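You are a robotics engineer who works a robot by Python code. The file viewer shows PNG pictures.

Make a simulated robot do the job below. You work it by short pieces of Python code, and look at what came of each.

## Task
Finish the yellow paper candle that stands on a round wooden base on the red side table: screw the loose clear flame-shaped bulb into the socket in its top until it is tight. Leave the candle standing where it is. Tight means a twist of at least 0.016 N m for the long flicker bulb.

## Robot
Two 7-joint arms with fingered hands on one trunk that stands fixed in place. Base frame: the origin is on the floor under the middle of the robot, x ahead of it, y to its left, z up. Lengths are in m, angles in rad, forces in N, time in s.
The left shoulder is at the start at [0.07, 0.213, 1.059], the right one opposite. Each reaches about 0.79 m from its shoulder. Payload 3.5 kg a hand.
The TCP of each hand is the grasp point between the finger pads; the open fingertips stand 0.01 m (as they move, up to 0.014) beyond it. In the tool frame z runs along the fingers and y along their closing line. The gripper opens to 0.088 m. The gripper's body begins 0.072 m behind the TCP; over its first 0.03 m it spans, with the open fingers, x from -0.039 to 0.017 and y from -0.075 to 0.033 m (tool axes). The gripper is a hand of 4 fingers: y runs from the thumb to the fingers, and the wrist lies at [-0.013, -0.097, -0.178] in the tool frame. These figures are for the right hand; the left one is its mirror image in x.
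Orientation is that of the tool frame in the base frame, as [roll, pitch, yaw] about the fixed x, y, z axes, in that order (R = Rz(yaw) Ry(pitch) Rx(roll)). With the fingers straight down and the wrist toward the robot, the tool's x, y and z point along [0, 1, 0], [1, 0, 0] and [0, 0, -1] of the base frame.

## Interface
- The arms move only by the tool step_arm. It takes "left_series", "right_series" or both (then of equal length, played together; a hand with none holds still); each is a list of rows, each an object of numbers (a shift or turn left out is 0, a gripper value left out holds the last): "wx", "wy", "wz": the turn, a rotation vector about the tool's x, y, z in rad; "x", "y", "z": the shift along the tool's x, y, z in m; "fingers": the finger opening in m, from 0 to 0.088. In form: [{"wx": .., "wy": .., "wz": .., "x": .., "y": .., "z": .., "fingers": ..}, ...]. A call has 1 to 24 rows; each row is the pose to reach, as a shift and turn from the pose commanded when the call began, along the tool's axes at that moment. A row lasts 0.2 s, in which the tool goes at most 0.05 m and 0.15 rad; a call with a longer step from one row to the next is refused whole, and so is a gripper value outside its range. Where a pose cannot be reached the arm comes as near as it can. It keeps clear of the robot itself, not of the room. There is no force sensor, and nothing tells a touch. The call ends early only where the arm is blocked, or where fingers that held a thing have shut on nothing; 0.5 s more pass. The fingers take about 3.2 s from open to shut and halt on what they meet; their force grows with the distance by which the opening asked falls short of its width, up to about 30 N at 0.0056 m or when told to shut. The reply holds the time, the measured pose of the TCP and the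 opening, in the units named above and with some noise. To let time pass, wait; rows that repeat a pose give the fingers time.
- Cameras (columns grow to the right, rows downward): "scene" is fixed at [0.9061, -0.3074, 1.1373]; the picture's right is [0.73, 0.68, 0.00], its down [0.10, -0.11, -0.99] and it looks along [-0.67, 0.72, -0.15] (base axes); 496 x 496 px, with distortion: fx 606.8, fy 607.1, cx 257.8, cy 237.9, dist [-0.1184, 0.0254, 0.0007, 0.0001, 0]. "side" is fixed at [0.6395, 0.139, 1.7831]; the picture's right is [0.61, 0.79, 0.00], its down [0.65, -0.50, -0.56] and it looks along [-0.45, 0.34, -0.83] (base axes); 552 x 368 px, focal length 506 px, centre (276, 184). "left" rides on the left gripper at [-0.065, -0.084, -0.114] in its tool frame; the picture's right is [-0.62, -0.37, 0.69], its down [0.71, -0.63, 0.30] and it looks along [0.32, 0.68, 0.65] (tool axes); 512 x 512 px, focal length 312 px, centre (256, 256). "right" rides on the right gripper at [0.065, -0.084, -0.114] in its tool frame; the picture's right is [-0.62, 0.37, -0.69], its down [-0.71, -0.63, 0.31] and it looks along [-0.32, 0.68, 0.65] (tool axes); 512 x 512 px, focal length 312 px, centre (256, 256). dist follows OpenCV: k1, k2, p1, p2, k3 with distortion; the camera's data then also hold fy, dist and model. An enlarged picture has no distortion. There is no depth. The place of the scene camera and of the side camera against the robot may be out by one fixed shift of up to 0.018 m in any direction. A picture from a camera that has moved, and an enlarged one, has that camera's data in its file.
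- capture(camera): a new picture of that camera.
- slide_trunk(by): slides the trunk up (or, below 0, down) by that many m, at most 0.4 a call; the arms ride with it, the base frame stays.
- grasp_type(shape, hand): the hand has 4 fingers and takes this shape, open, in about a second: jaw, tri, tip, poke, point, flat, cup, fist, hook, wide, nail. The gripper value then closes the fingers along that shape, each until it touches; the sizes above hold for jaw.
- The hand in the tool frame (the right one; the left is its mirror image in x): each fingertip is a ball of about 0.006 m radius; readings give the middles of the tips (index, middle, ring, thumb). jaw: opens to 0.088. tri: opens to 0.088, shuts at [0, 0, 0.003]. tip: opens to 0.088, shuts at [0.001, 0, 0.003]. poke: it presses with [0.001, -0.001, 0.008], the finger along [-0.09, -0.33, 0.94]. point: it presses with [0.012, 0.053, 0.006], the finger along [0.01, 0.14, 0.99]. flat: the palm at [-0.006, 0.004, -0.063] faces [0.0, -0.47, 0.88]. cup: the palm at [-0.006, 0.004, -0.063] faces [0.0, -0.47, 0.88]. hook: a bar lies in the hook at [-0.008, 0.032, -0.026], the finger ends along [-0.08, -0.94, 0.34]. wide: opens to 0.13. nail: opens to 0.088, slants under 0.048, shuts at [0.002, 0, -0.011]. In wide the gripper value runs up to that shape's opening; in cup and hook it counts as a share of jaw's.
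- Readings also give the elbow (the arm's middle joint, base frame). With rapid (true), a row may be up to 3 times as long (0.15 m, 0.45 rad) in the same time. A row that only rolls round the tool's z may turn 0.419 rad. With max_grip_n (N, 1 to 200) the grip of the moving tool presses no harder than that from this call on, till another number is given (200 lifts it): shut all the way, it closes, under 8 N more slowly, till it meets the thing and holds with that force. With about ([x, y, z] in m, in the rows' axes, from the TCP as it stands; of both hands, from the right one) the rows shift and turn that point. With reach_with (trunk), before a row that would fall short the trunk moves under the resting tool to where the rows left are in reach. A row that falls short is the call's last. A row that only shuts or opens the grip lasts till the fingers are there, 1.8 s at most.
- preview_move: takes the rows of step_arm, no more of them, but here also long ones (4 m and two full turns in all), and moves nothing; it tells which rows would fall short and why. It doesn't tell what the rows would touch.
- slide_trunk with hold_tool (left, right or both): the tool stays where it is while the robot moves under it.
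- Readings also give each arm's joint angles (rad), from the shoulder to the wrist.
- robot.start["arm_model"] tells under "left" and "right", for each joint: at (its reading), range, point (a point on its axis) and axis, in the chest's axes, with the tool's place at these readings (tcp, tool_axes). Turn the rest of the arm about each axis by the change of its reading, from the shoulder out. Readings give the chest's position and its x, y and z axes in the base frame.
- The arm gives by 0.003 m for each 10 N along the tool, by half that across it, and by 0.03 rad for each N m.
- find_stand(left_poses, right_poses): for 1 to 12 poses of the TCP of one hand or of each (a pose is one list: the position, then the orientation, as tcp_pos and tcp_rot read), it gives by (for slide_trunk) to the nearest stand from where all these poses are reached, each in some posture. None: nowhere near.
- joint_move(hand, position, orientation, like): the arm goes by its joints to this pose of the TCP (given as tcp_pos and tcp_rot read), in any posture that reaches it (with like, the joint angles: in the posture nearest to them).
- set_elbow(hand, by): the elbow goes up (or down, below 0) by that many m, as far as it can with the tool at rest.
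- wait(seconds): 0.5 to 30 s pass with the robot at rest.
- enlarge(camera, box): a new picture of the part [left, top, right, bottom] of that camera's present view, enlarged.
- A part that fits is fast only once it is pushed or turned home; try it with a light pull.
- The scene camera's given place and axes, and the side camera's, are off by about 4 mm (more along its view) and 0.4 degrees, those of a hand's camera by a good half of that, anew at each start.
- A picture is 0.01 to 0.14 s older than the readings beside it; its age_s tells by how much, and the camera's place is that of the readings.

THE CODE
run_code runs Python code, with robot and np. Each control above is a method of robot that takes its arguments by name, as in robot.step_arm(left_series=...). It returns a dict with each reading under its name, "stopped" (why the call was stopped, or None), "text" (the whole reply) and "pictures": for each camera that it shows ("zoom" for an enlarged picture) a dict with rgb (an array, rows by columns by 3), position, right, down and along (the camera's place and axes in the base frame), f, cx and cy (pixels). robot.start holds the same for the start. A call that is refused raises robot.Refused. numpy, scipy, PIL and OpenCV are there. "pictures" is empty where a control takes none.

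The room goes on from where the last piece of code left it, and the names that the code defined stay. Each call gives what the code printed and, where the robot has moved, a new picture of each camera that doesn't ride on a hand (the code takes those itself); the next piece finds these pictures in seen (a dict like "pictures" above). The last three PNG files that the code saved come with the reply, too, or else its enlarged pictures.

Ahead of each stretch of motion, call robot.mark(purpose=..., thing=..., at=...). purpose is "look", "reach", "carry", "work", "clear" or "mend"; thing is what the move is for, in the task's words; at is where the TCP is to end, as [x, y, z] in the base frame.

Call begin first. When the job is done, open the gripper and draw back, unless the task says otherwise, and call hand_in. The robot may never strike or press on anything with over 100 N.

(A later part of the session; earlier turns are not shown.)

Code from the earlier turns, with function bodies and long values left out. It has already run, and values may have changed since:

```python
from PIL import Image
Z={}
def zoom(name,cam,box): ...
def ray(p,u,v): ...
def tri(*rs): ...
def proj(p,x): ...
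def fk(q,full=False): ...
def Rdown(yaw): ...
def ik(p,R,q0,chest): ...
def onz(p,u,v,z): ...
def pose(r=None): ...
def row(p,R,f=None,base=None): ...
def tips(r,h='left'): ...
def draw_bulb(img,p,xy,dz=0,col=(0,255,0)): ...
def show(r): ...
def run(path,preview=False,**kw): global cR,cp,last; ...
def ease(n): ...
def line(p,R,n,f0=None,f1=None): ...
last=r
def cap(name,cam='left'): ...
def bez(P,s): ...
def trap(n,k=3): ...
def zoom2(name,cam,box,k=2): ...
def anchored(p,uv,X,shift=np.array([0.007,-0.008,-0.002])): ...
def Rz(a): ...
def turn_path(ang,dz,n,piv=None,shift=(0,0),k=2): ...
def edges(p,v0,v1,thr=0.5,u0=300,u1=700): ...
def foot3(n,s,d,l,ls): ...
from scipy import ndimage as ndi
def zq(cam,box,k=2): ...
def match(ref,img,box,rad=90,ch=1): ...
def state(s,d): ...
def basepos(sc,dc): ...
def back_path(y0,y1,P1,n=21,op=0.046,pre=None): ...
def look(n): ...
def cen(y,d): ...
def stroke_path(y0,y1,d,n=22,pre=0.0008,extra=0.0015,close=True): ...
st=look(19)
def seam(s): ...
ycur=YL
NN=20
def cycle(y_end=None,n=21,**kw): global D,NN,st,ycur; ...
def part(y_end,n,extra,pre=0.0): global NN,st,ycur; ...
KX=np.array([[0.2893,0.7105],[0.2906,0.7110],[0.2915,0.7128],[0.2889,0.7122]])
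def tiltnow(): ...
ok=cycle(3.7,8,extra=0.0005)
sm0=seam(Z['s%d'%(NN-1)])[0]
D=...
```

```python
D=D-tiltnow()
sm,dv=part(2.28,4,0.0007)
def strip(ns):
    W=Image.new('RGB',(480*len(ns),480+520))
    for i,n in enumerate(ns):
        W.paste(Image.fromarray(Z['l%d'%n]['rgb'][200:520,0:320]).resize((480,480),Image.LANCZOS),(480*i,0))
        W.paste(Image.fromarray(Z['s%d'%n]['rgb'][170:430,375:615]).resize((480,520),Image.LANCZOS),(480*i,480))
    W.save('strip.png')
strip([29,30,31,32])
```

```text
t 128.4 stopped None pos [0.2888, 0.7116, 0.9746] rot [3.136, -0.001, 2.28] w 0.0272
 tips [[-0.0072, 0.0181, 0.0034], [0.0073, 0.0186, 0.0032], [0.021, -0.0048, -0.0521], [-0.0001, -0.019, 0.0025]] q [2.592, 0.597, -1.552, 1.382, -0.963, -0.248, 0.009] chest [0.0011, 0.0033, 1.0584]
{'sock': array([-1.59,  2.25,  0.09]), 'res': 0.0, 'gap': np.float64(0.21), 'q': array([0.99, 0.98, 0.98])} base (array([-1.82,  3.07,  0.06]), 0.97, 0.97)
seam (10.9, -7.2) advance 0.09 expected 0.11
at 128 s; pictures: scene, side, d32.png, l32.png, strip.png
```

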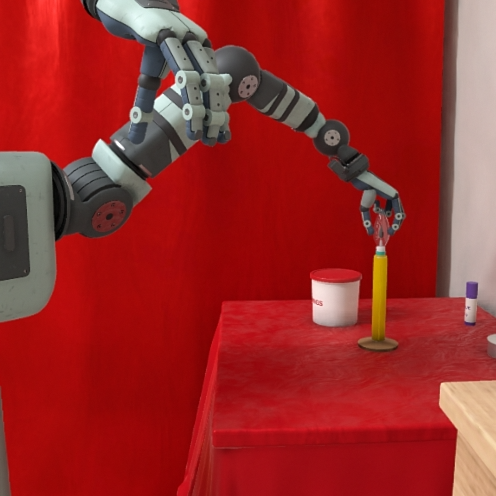

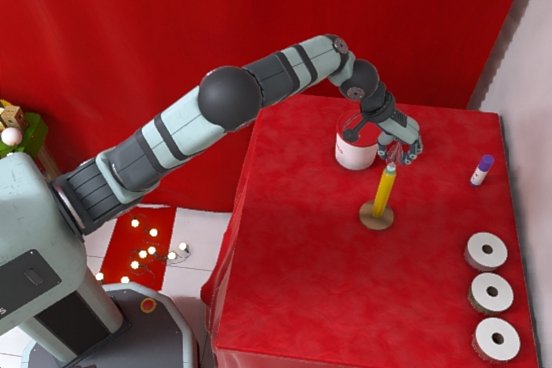

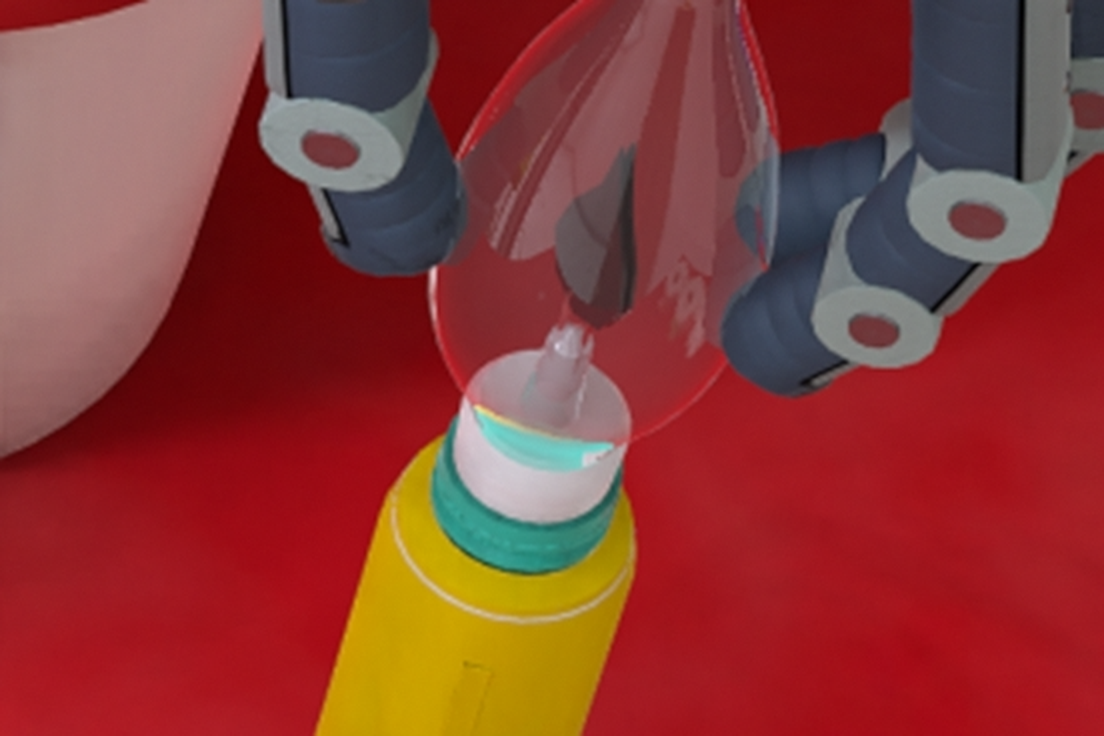

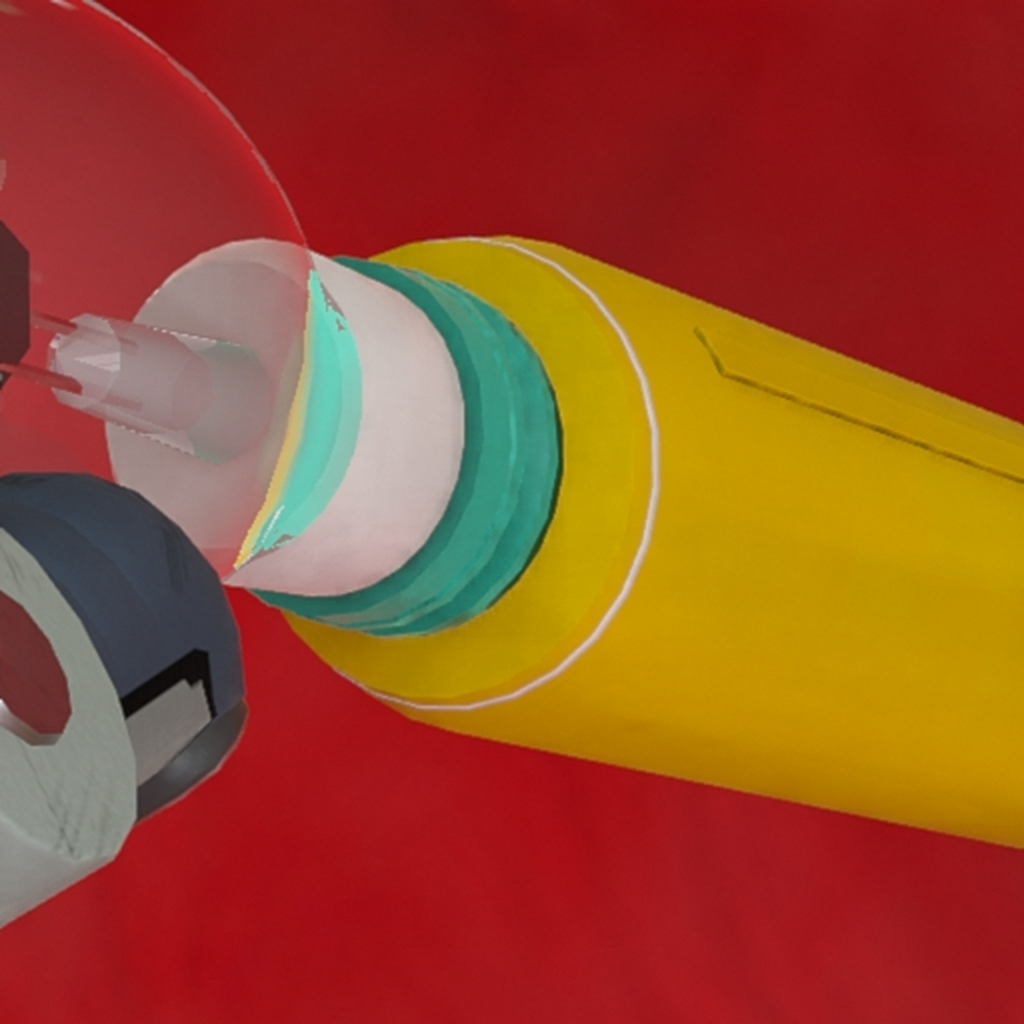

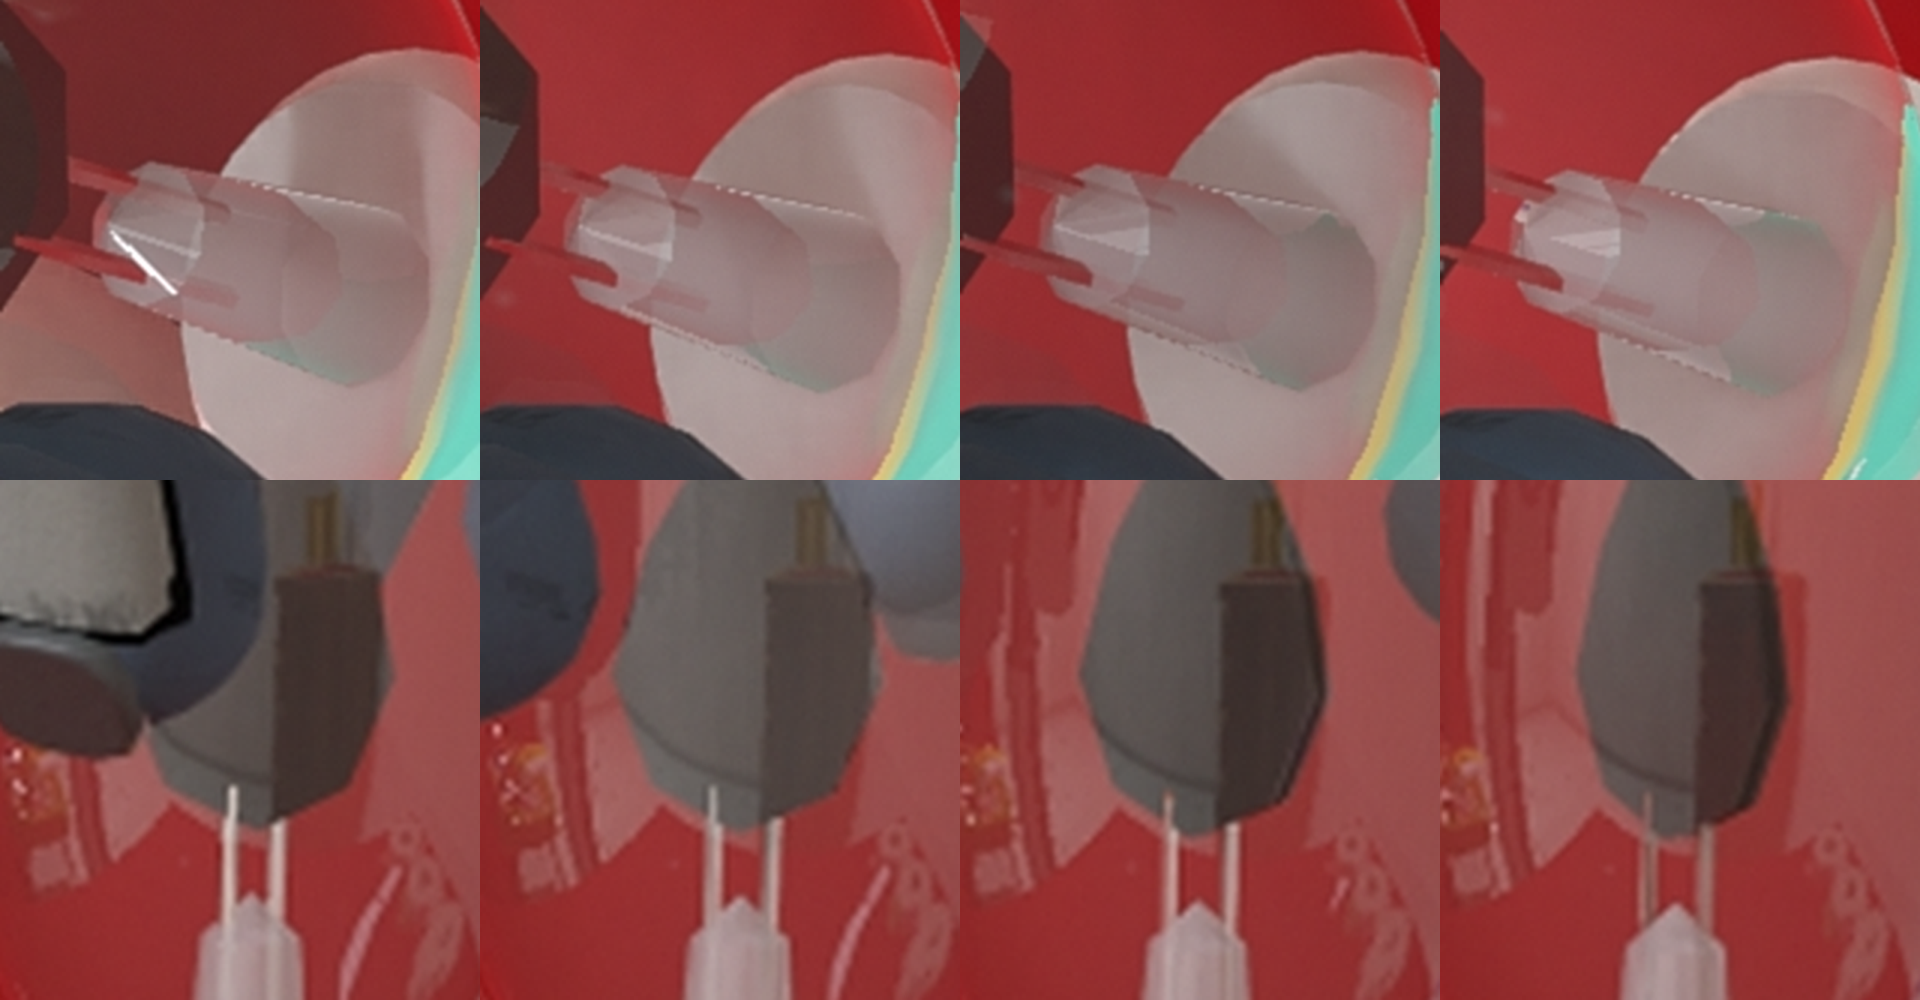

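```python
for y in (1.98,1.68):
    D=D-tiltnow()
    sm,dv=part(y,4,0.0008)
    if sm<8.5 or dv<-0.07:break
strip([NN-3,NN-2,NN-1])
```

```text
t 129.7 stopped None pos [0.2884, 0.7107, 0.9744] rot [3.14, -0.001, 1.977] w 0.0273
 tips [[-0.0072, 0.0181, 0.0034], [0.0073, 0.0186, 0.0032], [0.021, -0.0048, -0.0521], [-0.0001, -0.019, 0.0025]] q [2.69, 0.754, -1.564, 1.161, -1.136, -0.375, -0.161] chest [0.0014, 0.0033, 1.0584]
{'sock': array([-1.71,  2.83, -0.  ]), 'res': 0.0, 'gap': np.float64(0.03), 'q': array([0.96, 0.95, 0.94])} base (array([-1.78,  3.09, -0.02]), 0.96, 0.97)
seam (-2.3, -5.3) advance 0.18 expected 0.12
at 130 s; pictures: scene, side, d33.png, l33.png, strip.png
```

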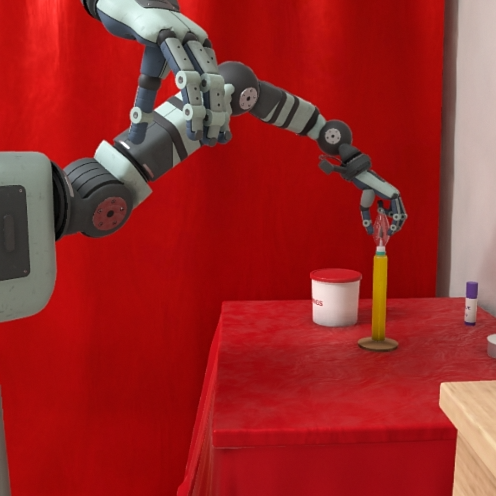

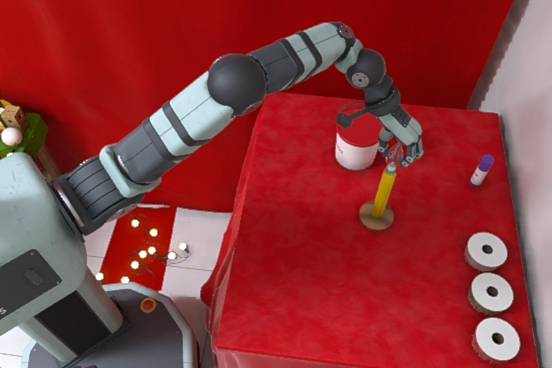

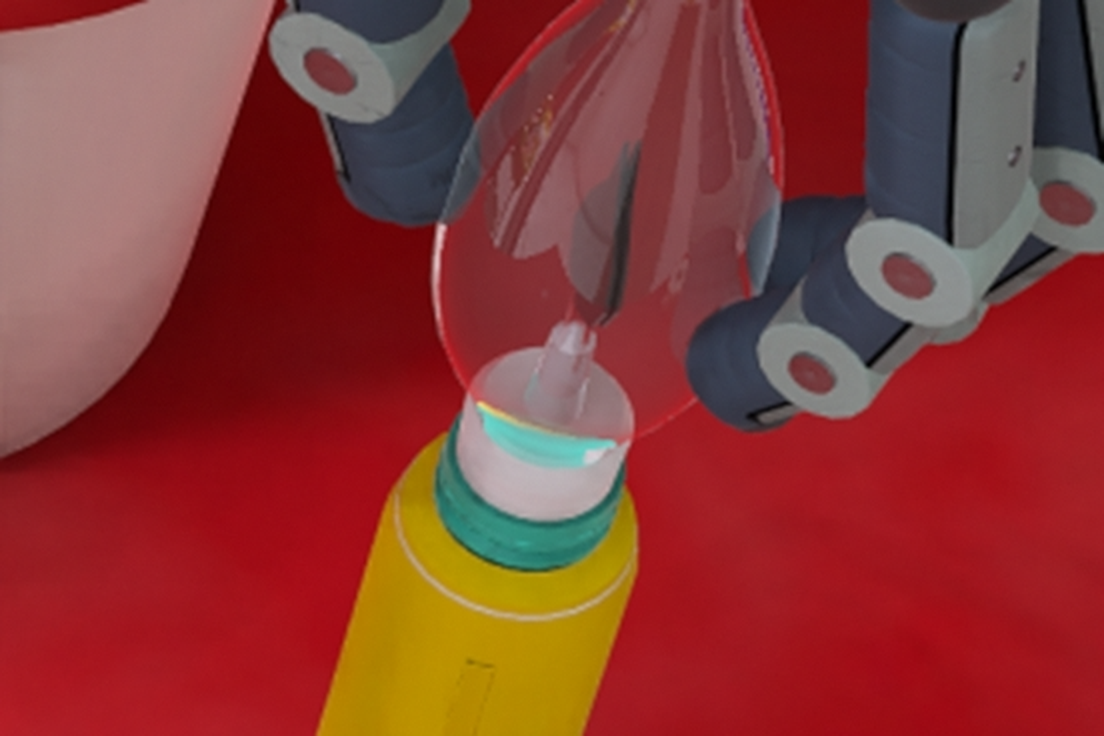

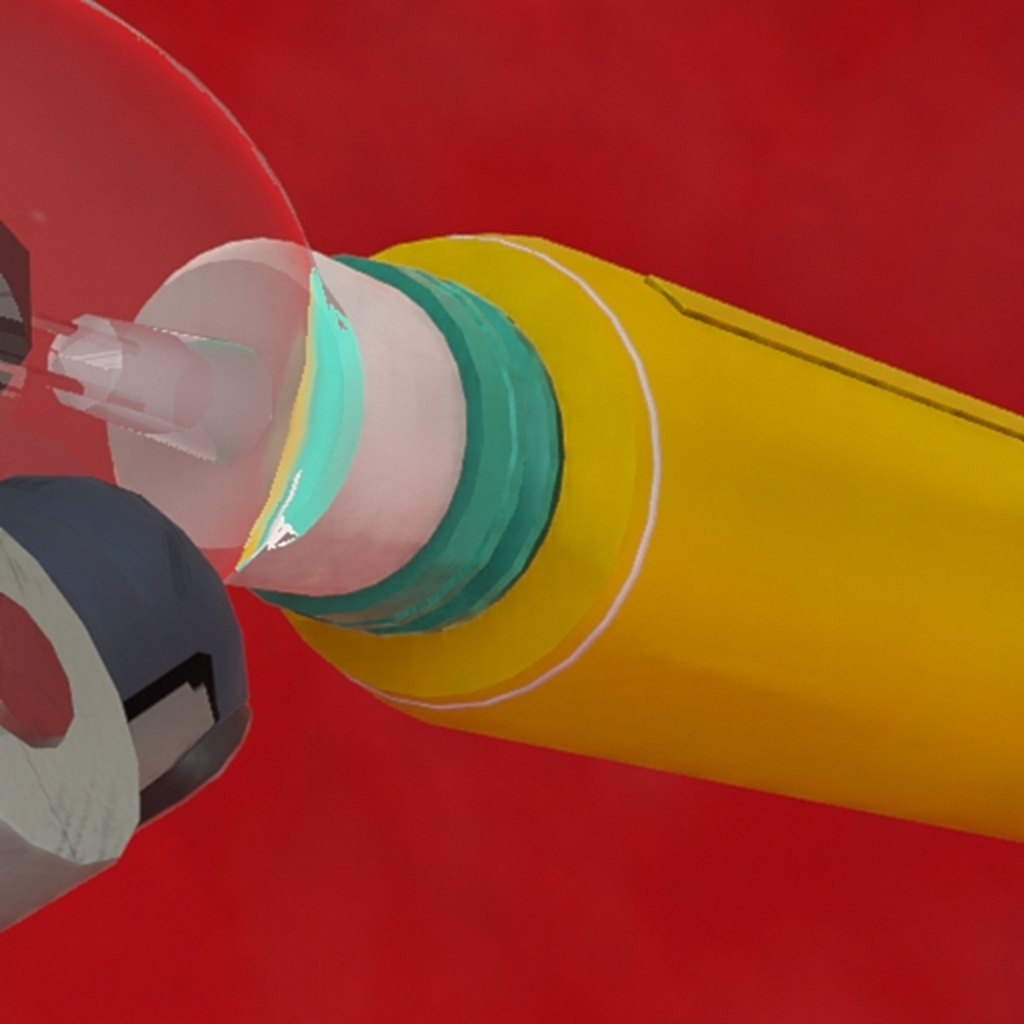

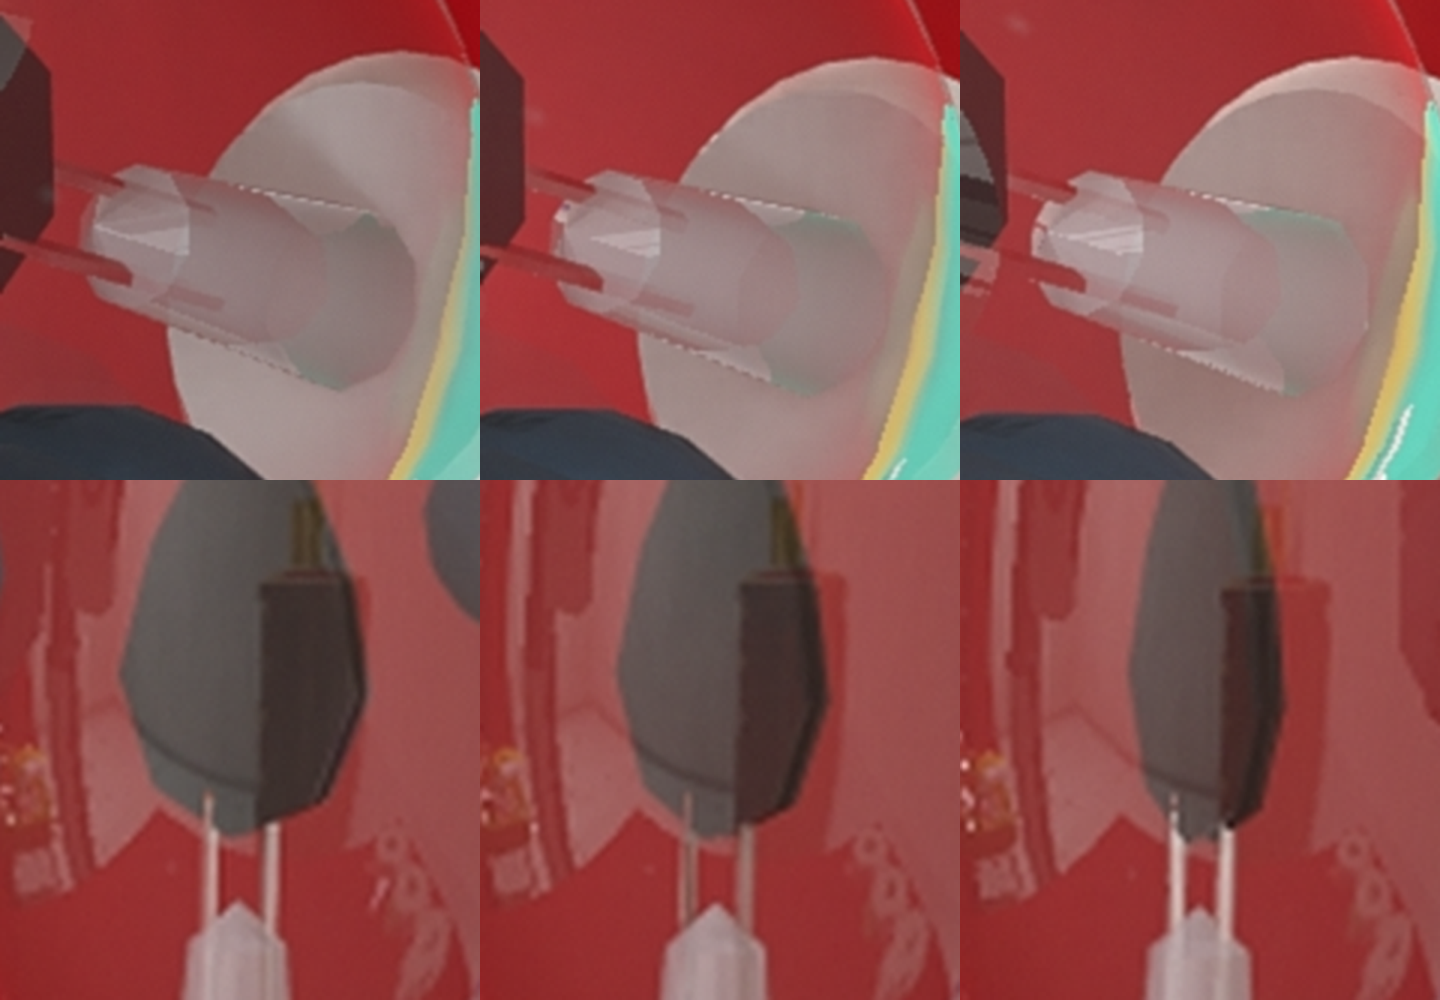

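```python
def seam(s):
    g=s['rgb'][880:985,:,:].astype(float);g=g[...,0]*0.5+g[...,1]
    g=np.array([np.interp(np.arange(992)-0.029*(i-52),np.arange(992),g[i]) for i in range(len(g))]).mean(0)
    c,w=edges(s,925,940,u0=250,u1=740)
    h=ndi.gaussian_filter1d(np.abs(ndi.gaussian_filter1d(g,1.2)-ndi.gaussian_filter1d(g,4)),1.0)
    A=np.arange(-45,60,.1);x=np.arange(992)
    sc=np.sqrt(np.interp(c+w/2*np.sin(np.radians(A)),x,h)*np.interp(c+w/2*np.sin(np.radians(A-13.3)),x,h))
    return round(float(A[sc.argmax()]),1),round(float(sc.max()),1)
print([(n,seam(Z['s%d'%n])) for n in (5,18,24,27,29,31,32,33)])
D=D-tiltnow()
sm,dv=part(1.68,4,0.001)
strip([NN-3,NN-2,NN-1])
```

```text
[(5, (22.1, 7.4)), (18, (17.9, 7.4)), (24, (11.4, 3.7)), (27, (13.3, 1.8)), (29, (11.4, 7.4)), (31, (11.1, 5.8)), (32, (10.7, 3.1)), (33, (10.8, 3.7))]
t 130.9 stopped None pos [0.2876, 0.7132, 0.9731] rot [3.137, -0.005, 1.679] w 0.0277
 tips [[-0.0072, 0.0181, 0.0034], [0.0075, 0.0188, 0.0015], [0.021, -0.0048, -0.0521], [-0.0007, -0.0202, 0.0024]] q [2.831, 0.972, -1.496, 0.81, -1.283, -0.627, -0.23] chest [0.0011, 0.0031, 1.0584]
{'sock': array([-1.8 ,  3.03, -0.04]), 'res': 0.0, 'gap': np.float64(-0.09), 'q': array([0.99, 0.98, 0.98])} base (array([-1.78,  3.06, -0.04]), 0.94, 0.95)
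seam (10.7, 2.7) advance 0.12 expected 0.12
at 131 s; pictures: scene, side, d34.png, l34.png, strip.png
```

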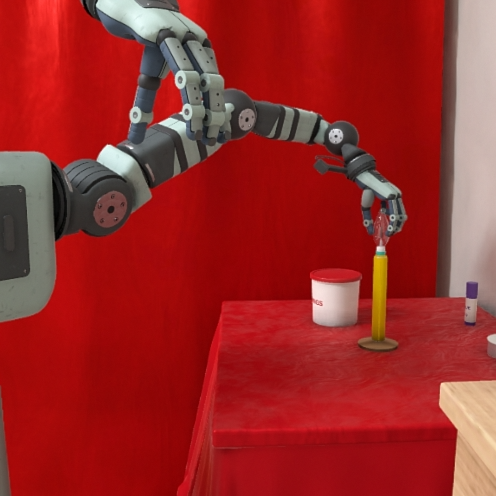

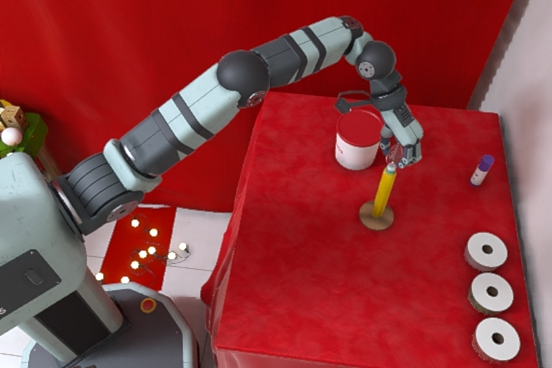

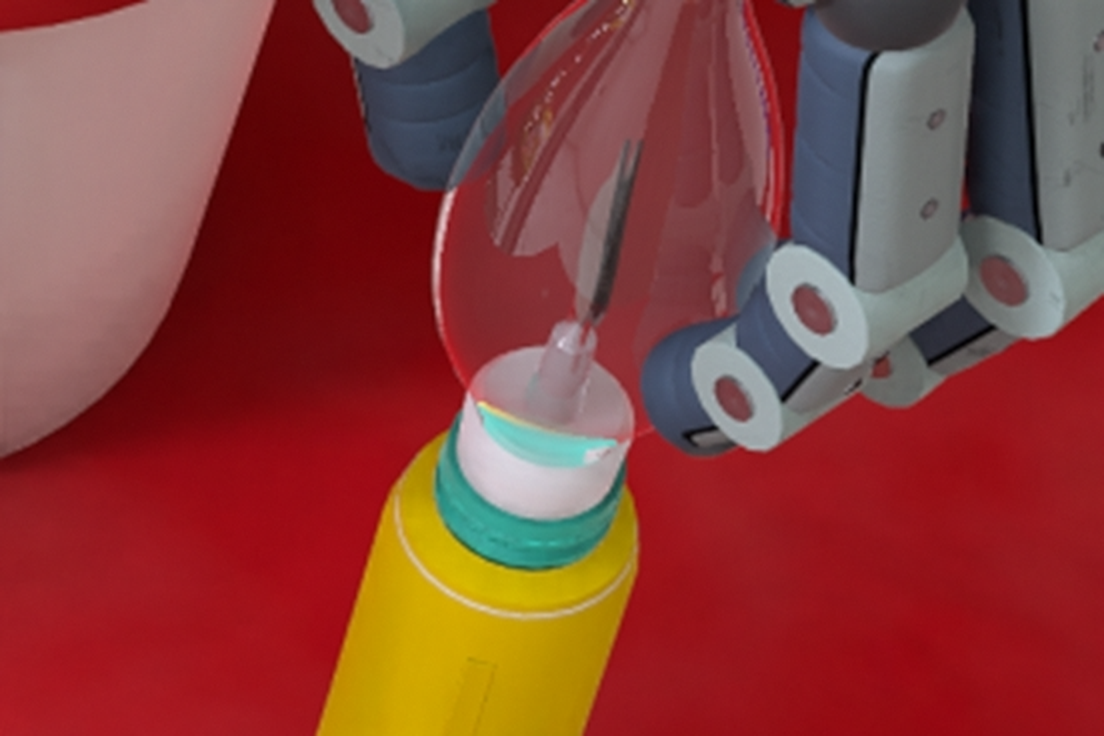

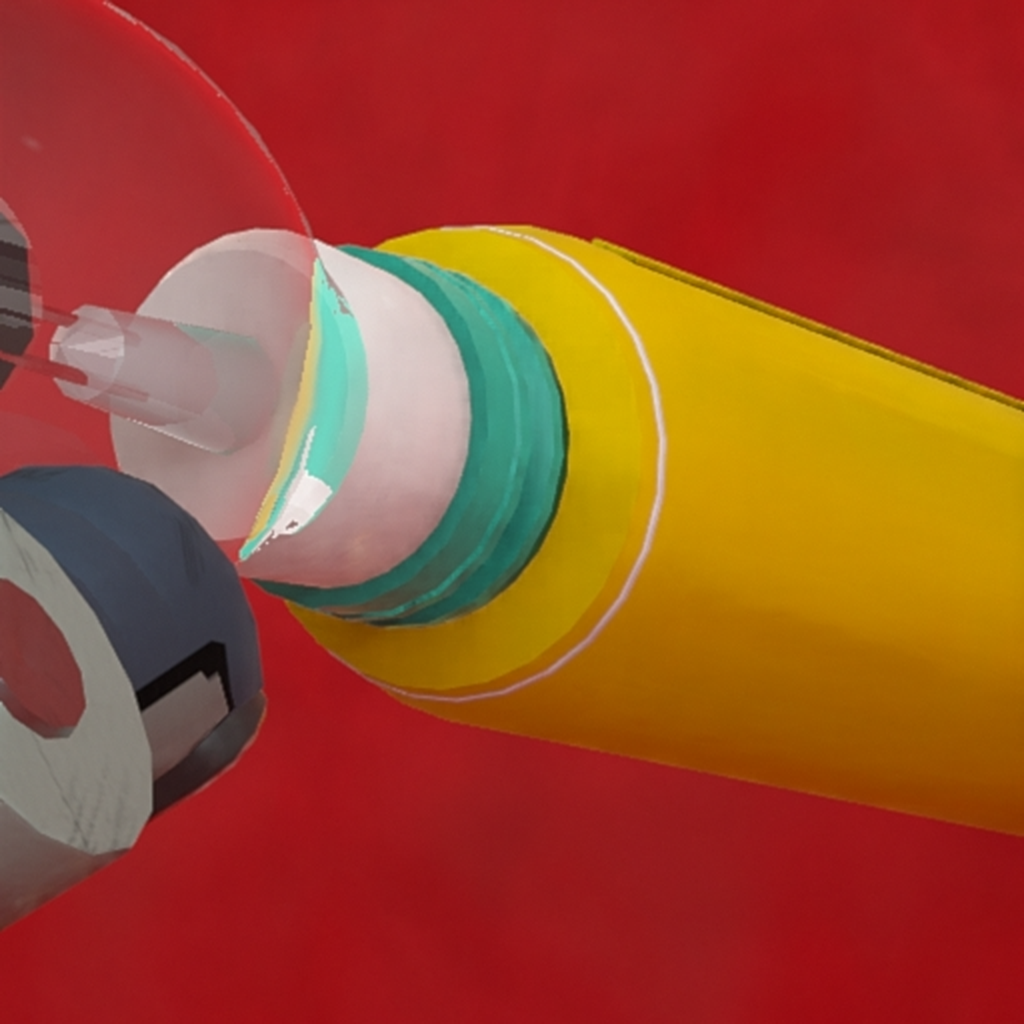

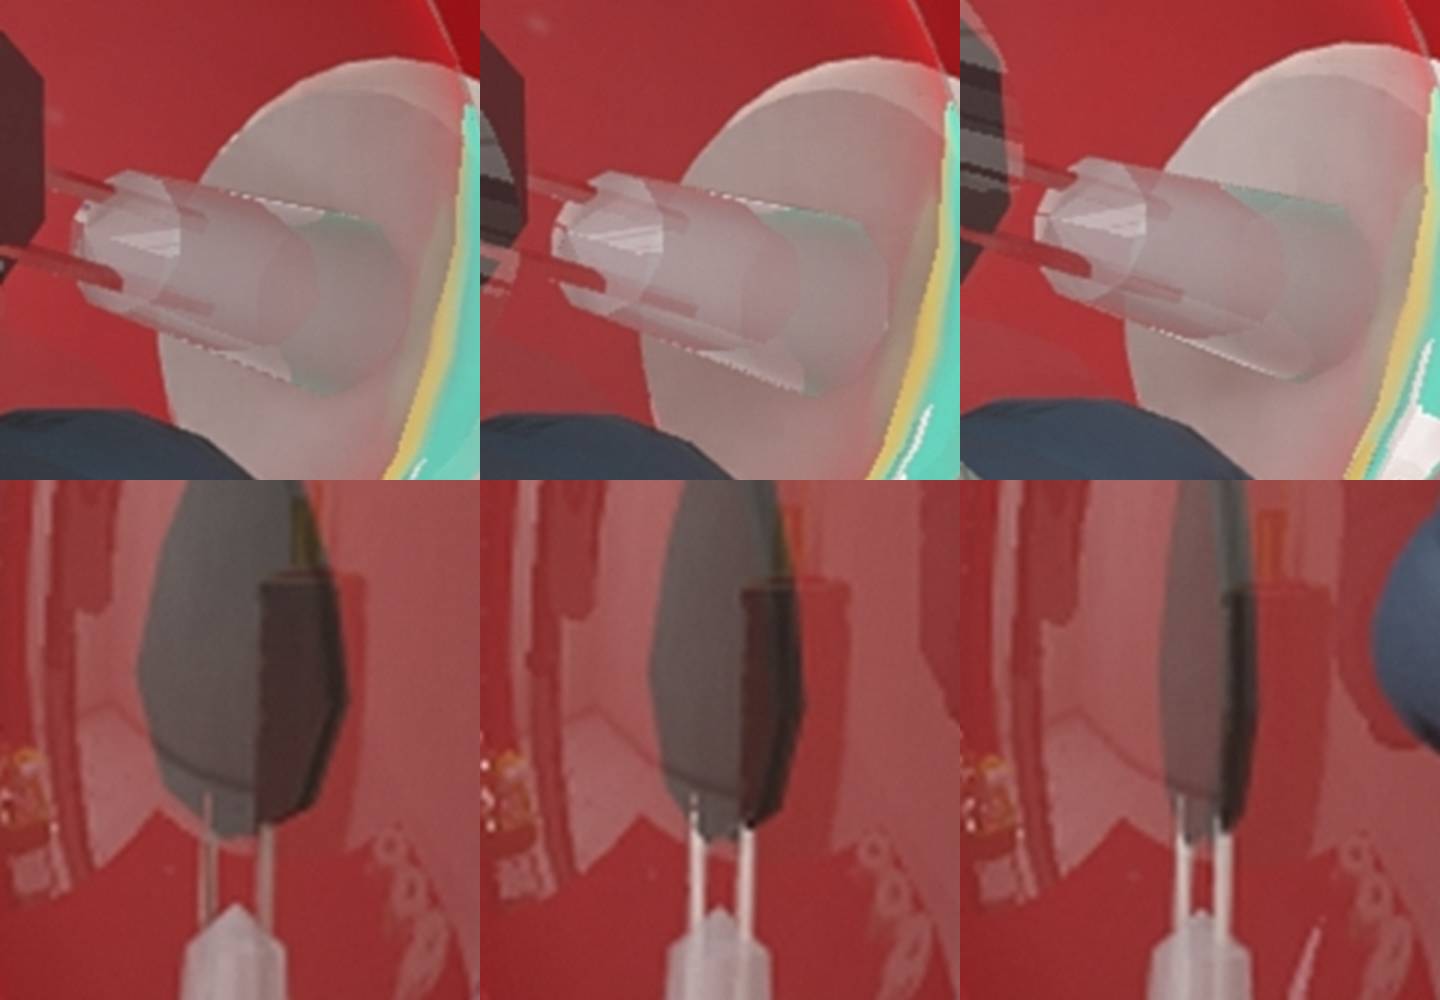

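```python
print([l for l in last['text'].split('\n') if 'allow' in l])
txt=robot.preview_move(left_series=[row(*a) for a in stroke_path(ycur,1.56,D,3,pre=0,extra=0.0006,close=False)])['text'];print(txt)
if txt.startswith('every'):
    sm,dv=part(1.56,3,0.0006)
    strip([NN-3,NN-2,NN-1])
```

```text
["left joints allow a turn about the tool's z of: [0.0, -2.967]"]
every row is in reach
left fingertips at the last pose, as now bent (base frame): [[0.305, 0.706, 0.967], [0.305, 0.72, 0.968], [0.282, 0.734, 1.022], [0.267, 0.712, 0.968]]
t 131.8 stopped None pos [0.2875, 0.7116, 0.9712] rot [3.135, -0.002, 1.561] w 0.0272
 tips [[-0.0072, 0.0181, 0.0034], [0.0084, 0.0192, 0.0031], [0.021, -0.0048, -0.0521], [-0.0007, -0.0202, 0.0024]] q [2.936, 1.098, -1.377, 0.625, -1.3, -0.857, -0.251] chest [0.002, 0.002, 1.0579]
{'sock': array([-1.7 ,  3.08, -0.03]), 'res': 0.0, 'gap': np.float64(-0.05), 'q': array([1.  , 0.99, 0.99])} base (array([-1.76,  3.06, -0.04]), 0.91, 0.95)
seam (10.8, 4.9) advance -0.04 expected 0.05
at 132 s; pictures: scene, side, d35.png, l35.png, strip.png
```

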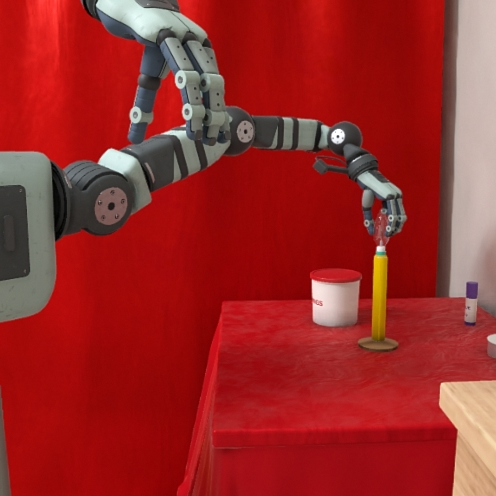

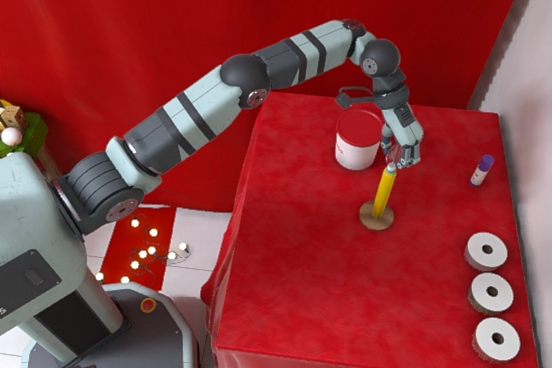

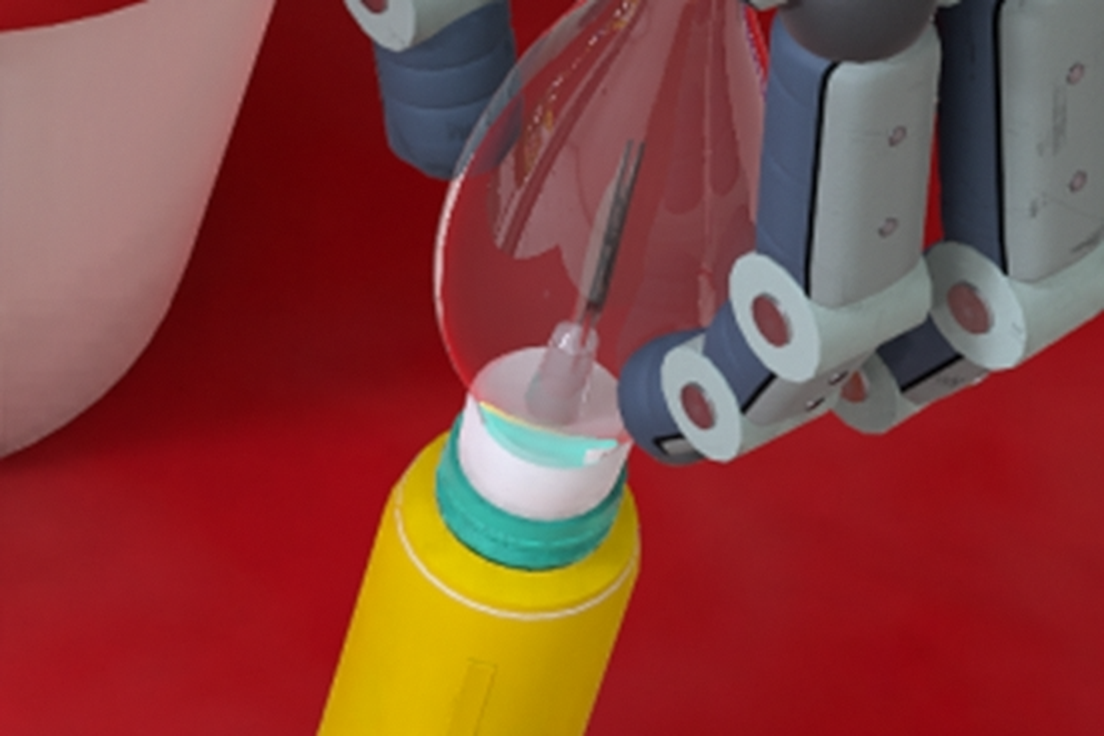

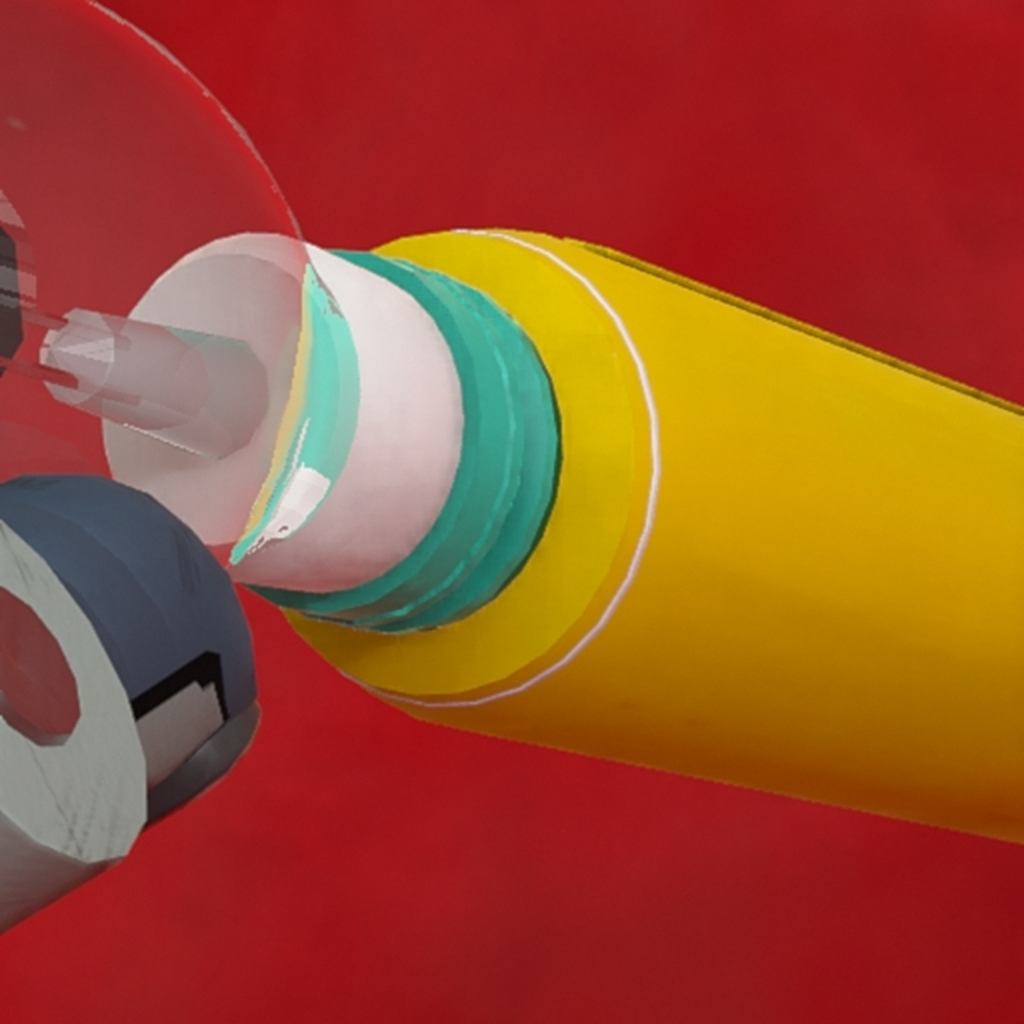

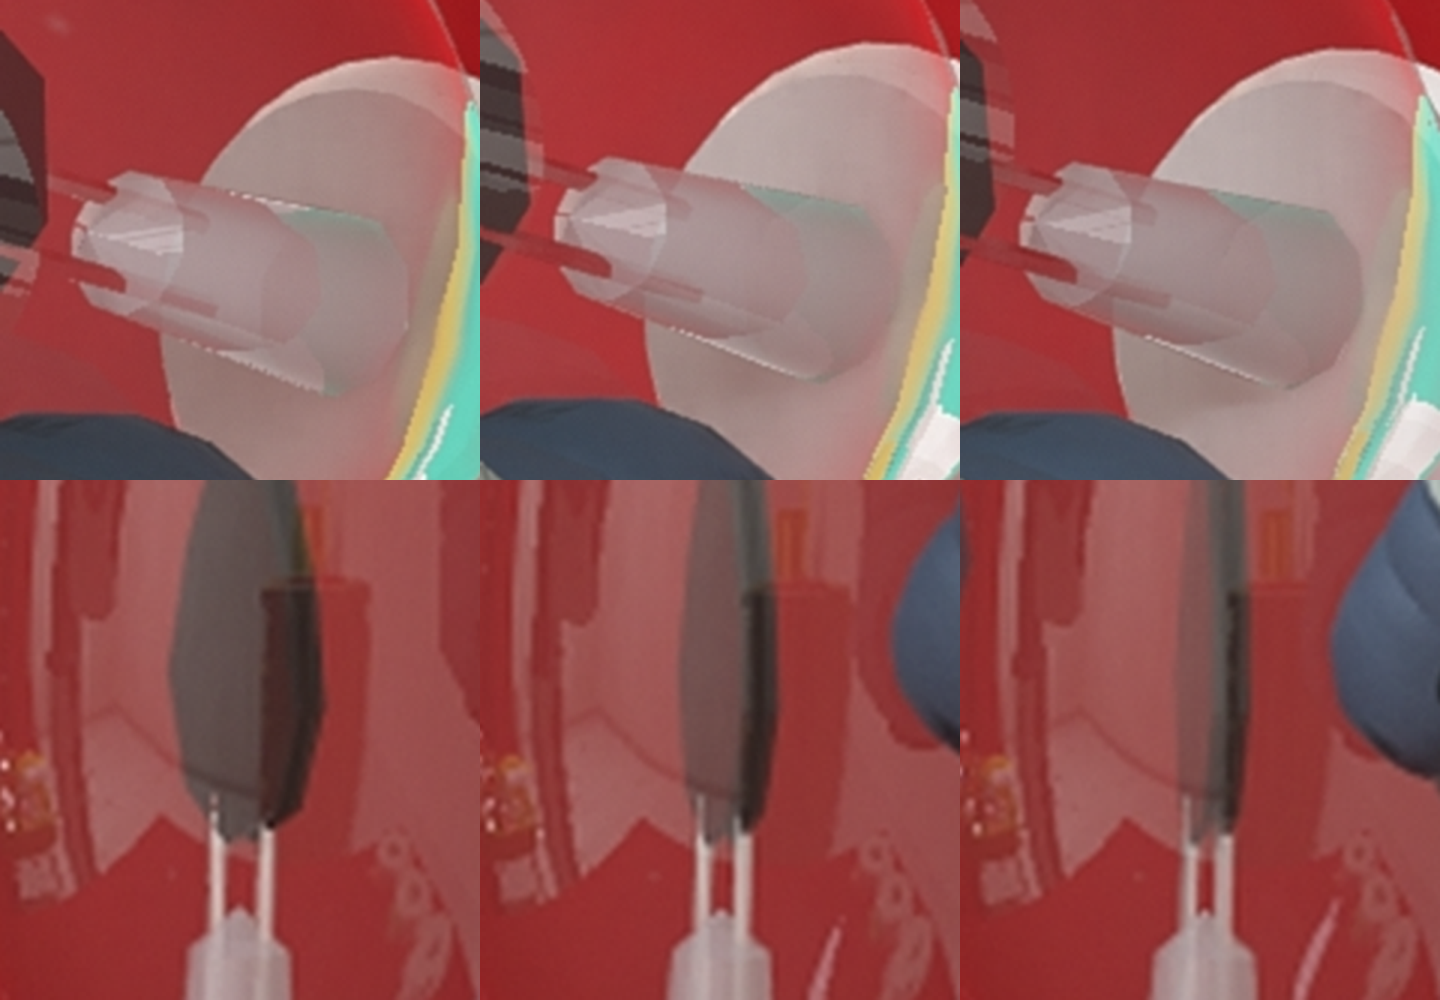

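```python
print('D',D)
YH=3.1
D=np.array([-1.8,3.1])+np.array([-0.4,-0.7])
P1=np.r_[cen(YH,D),0.9765]
robot.mark(purpose='reach',thing='clear flame-shaped bulb',at=P1.tolist())
r=run(back_path(ycur,YH,P1,12));ycur=YH
st=look(NN);print(seam(Z['s%d'%NN]));NN+=1
```

```text
D [-2.68  3.27]
t 135.7 stopped None pos [0.2892, 0.7144, 0.9767] rot [-3.14, -0.004, 3.099] w 0.0392
 tips [[-0.0069, 0.025, 0.0039], [0.0086, 0.0254, 0.0023], [0.0217, -0.0058, -0.0463], [0.0, -0.0258, 0.0028]] q [2.412, 0.36, -1.405, 1.536, -0.463, -0.367, 0.716] chest [0.0035, 0.002, 1.0591]
{'sock': array([-1.73,  3.09, -0.01]), 'res': 0.0, 'gap': np.float64(-0.05), 'q': array([1.  , 1.  , 0.99])} base (array([-1.66,  3.04, -0.05]), 0.96, 0.95)
(10.8, 7.1)
at 136 s; pictures: scene, side, s36.png, d36.png, l36.png
```

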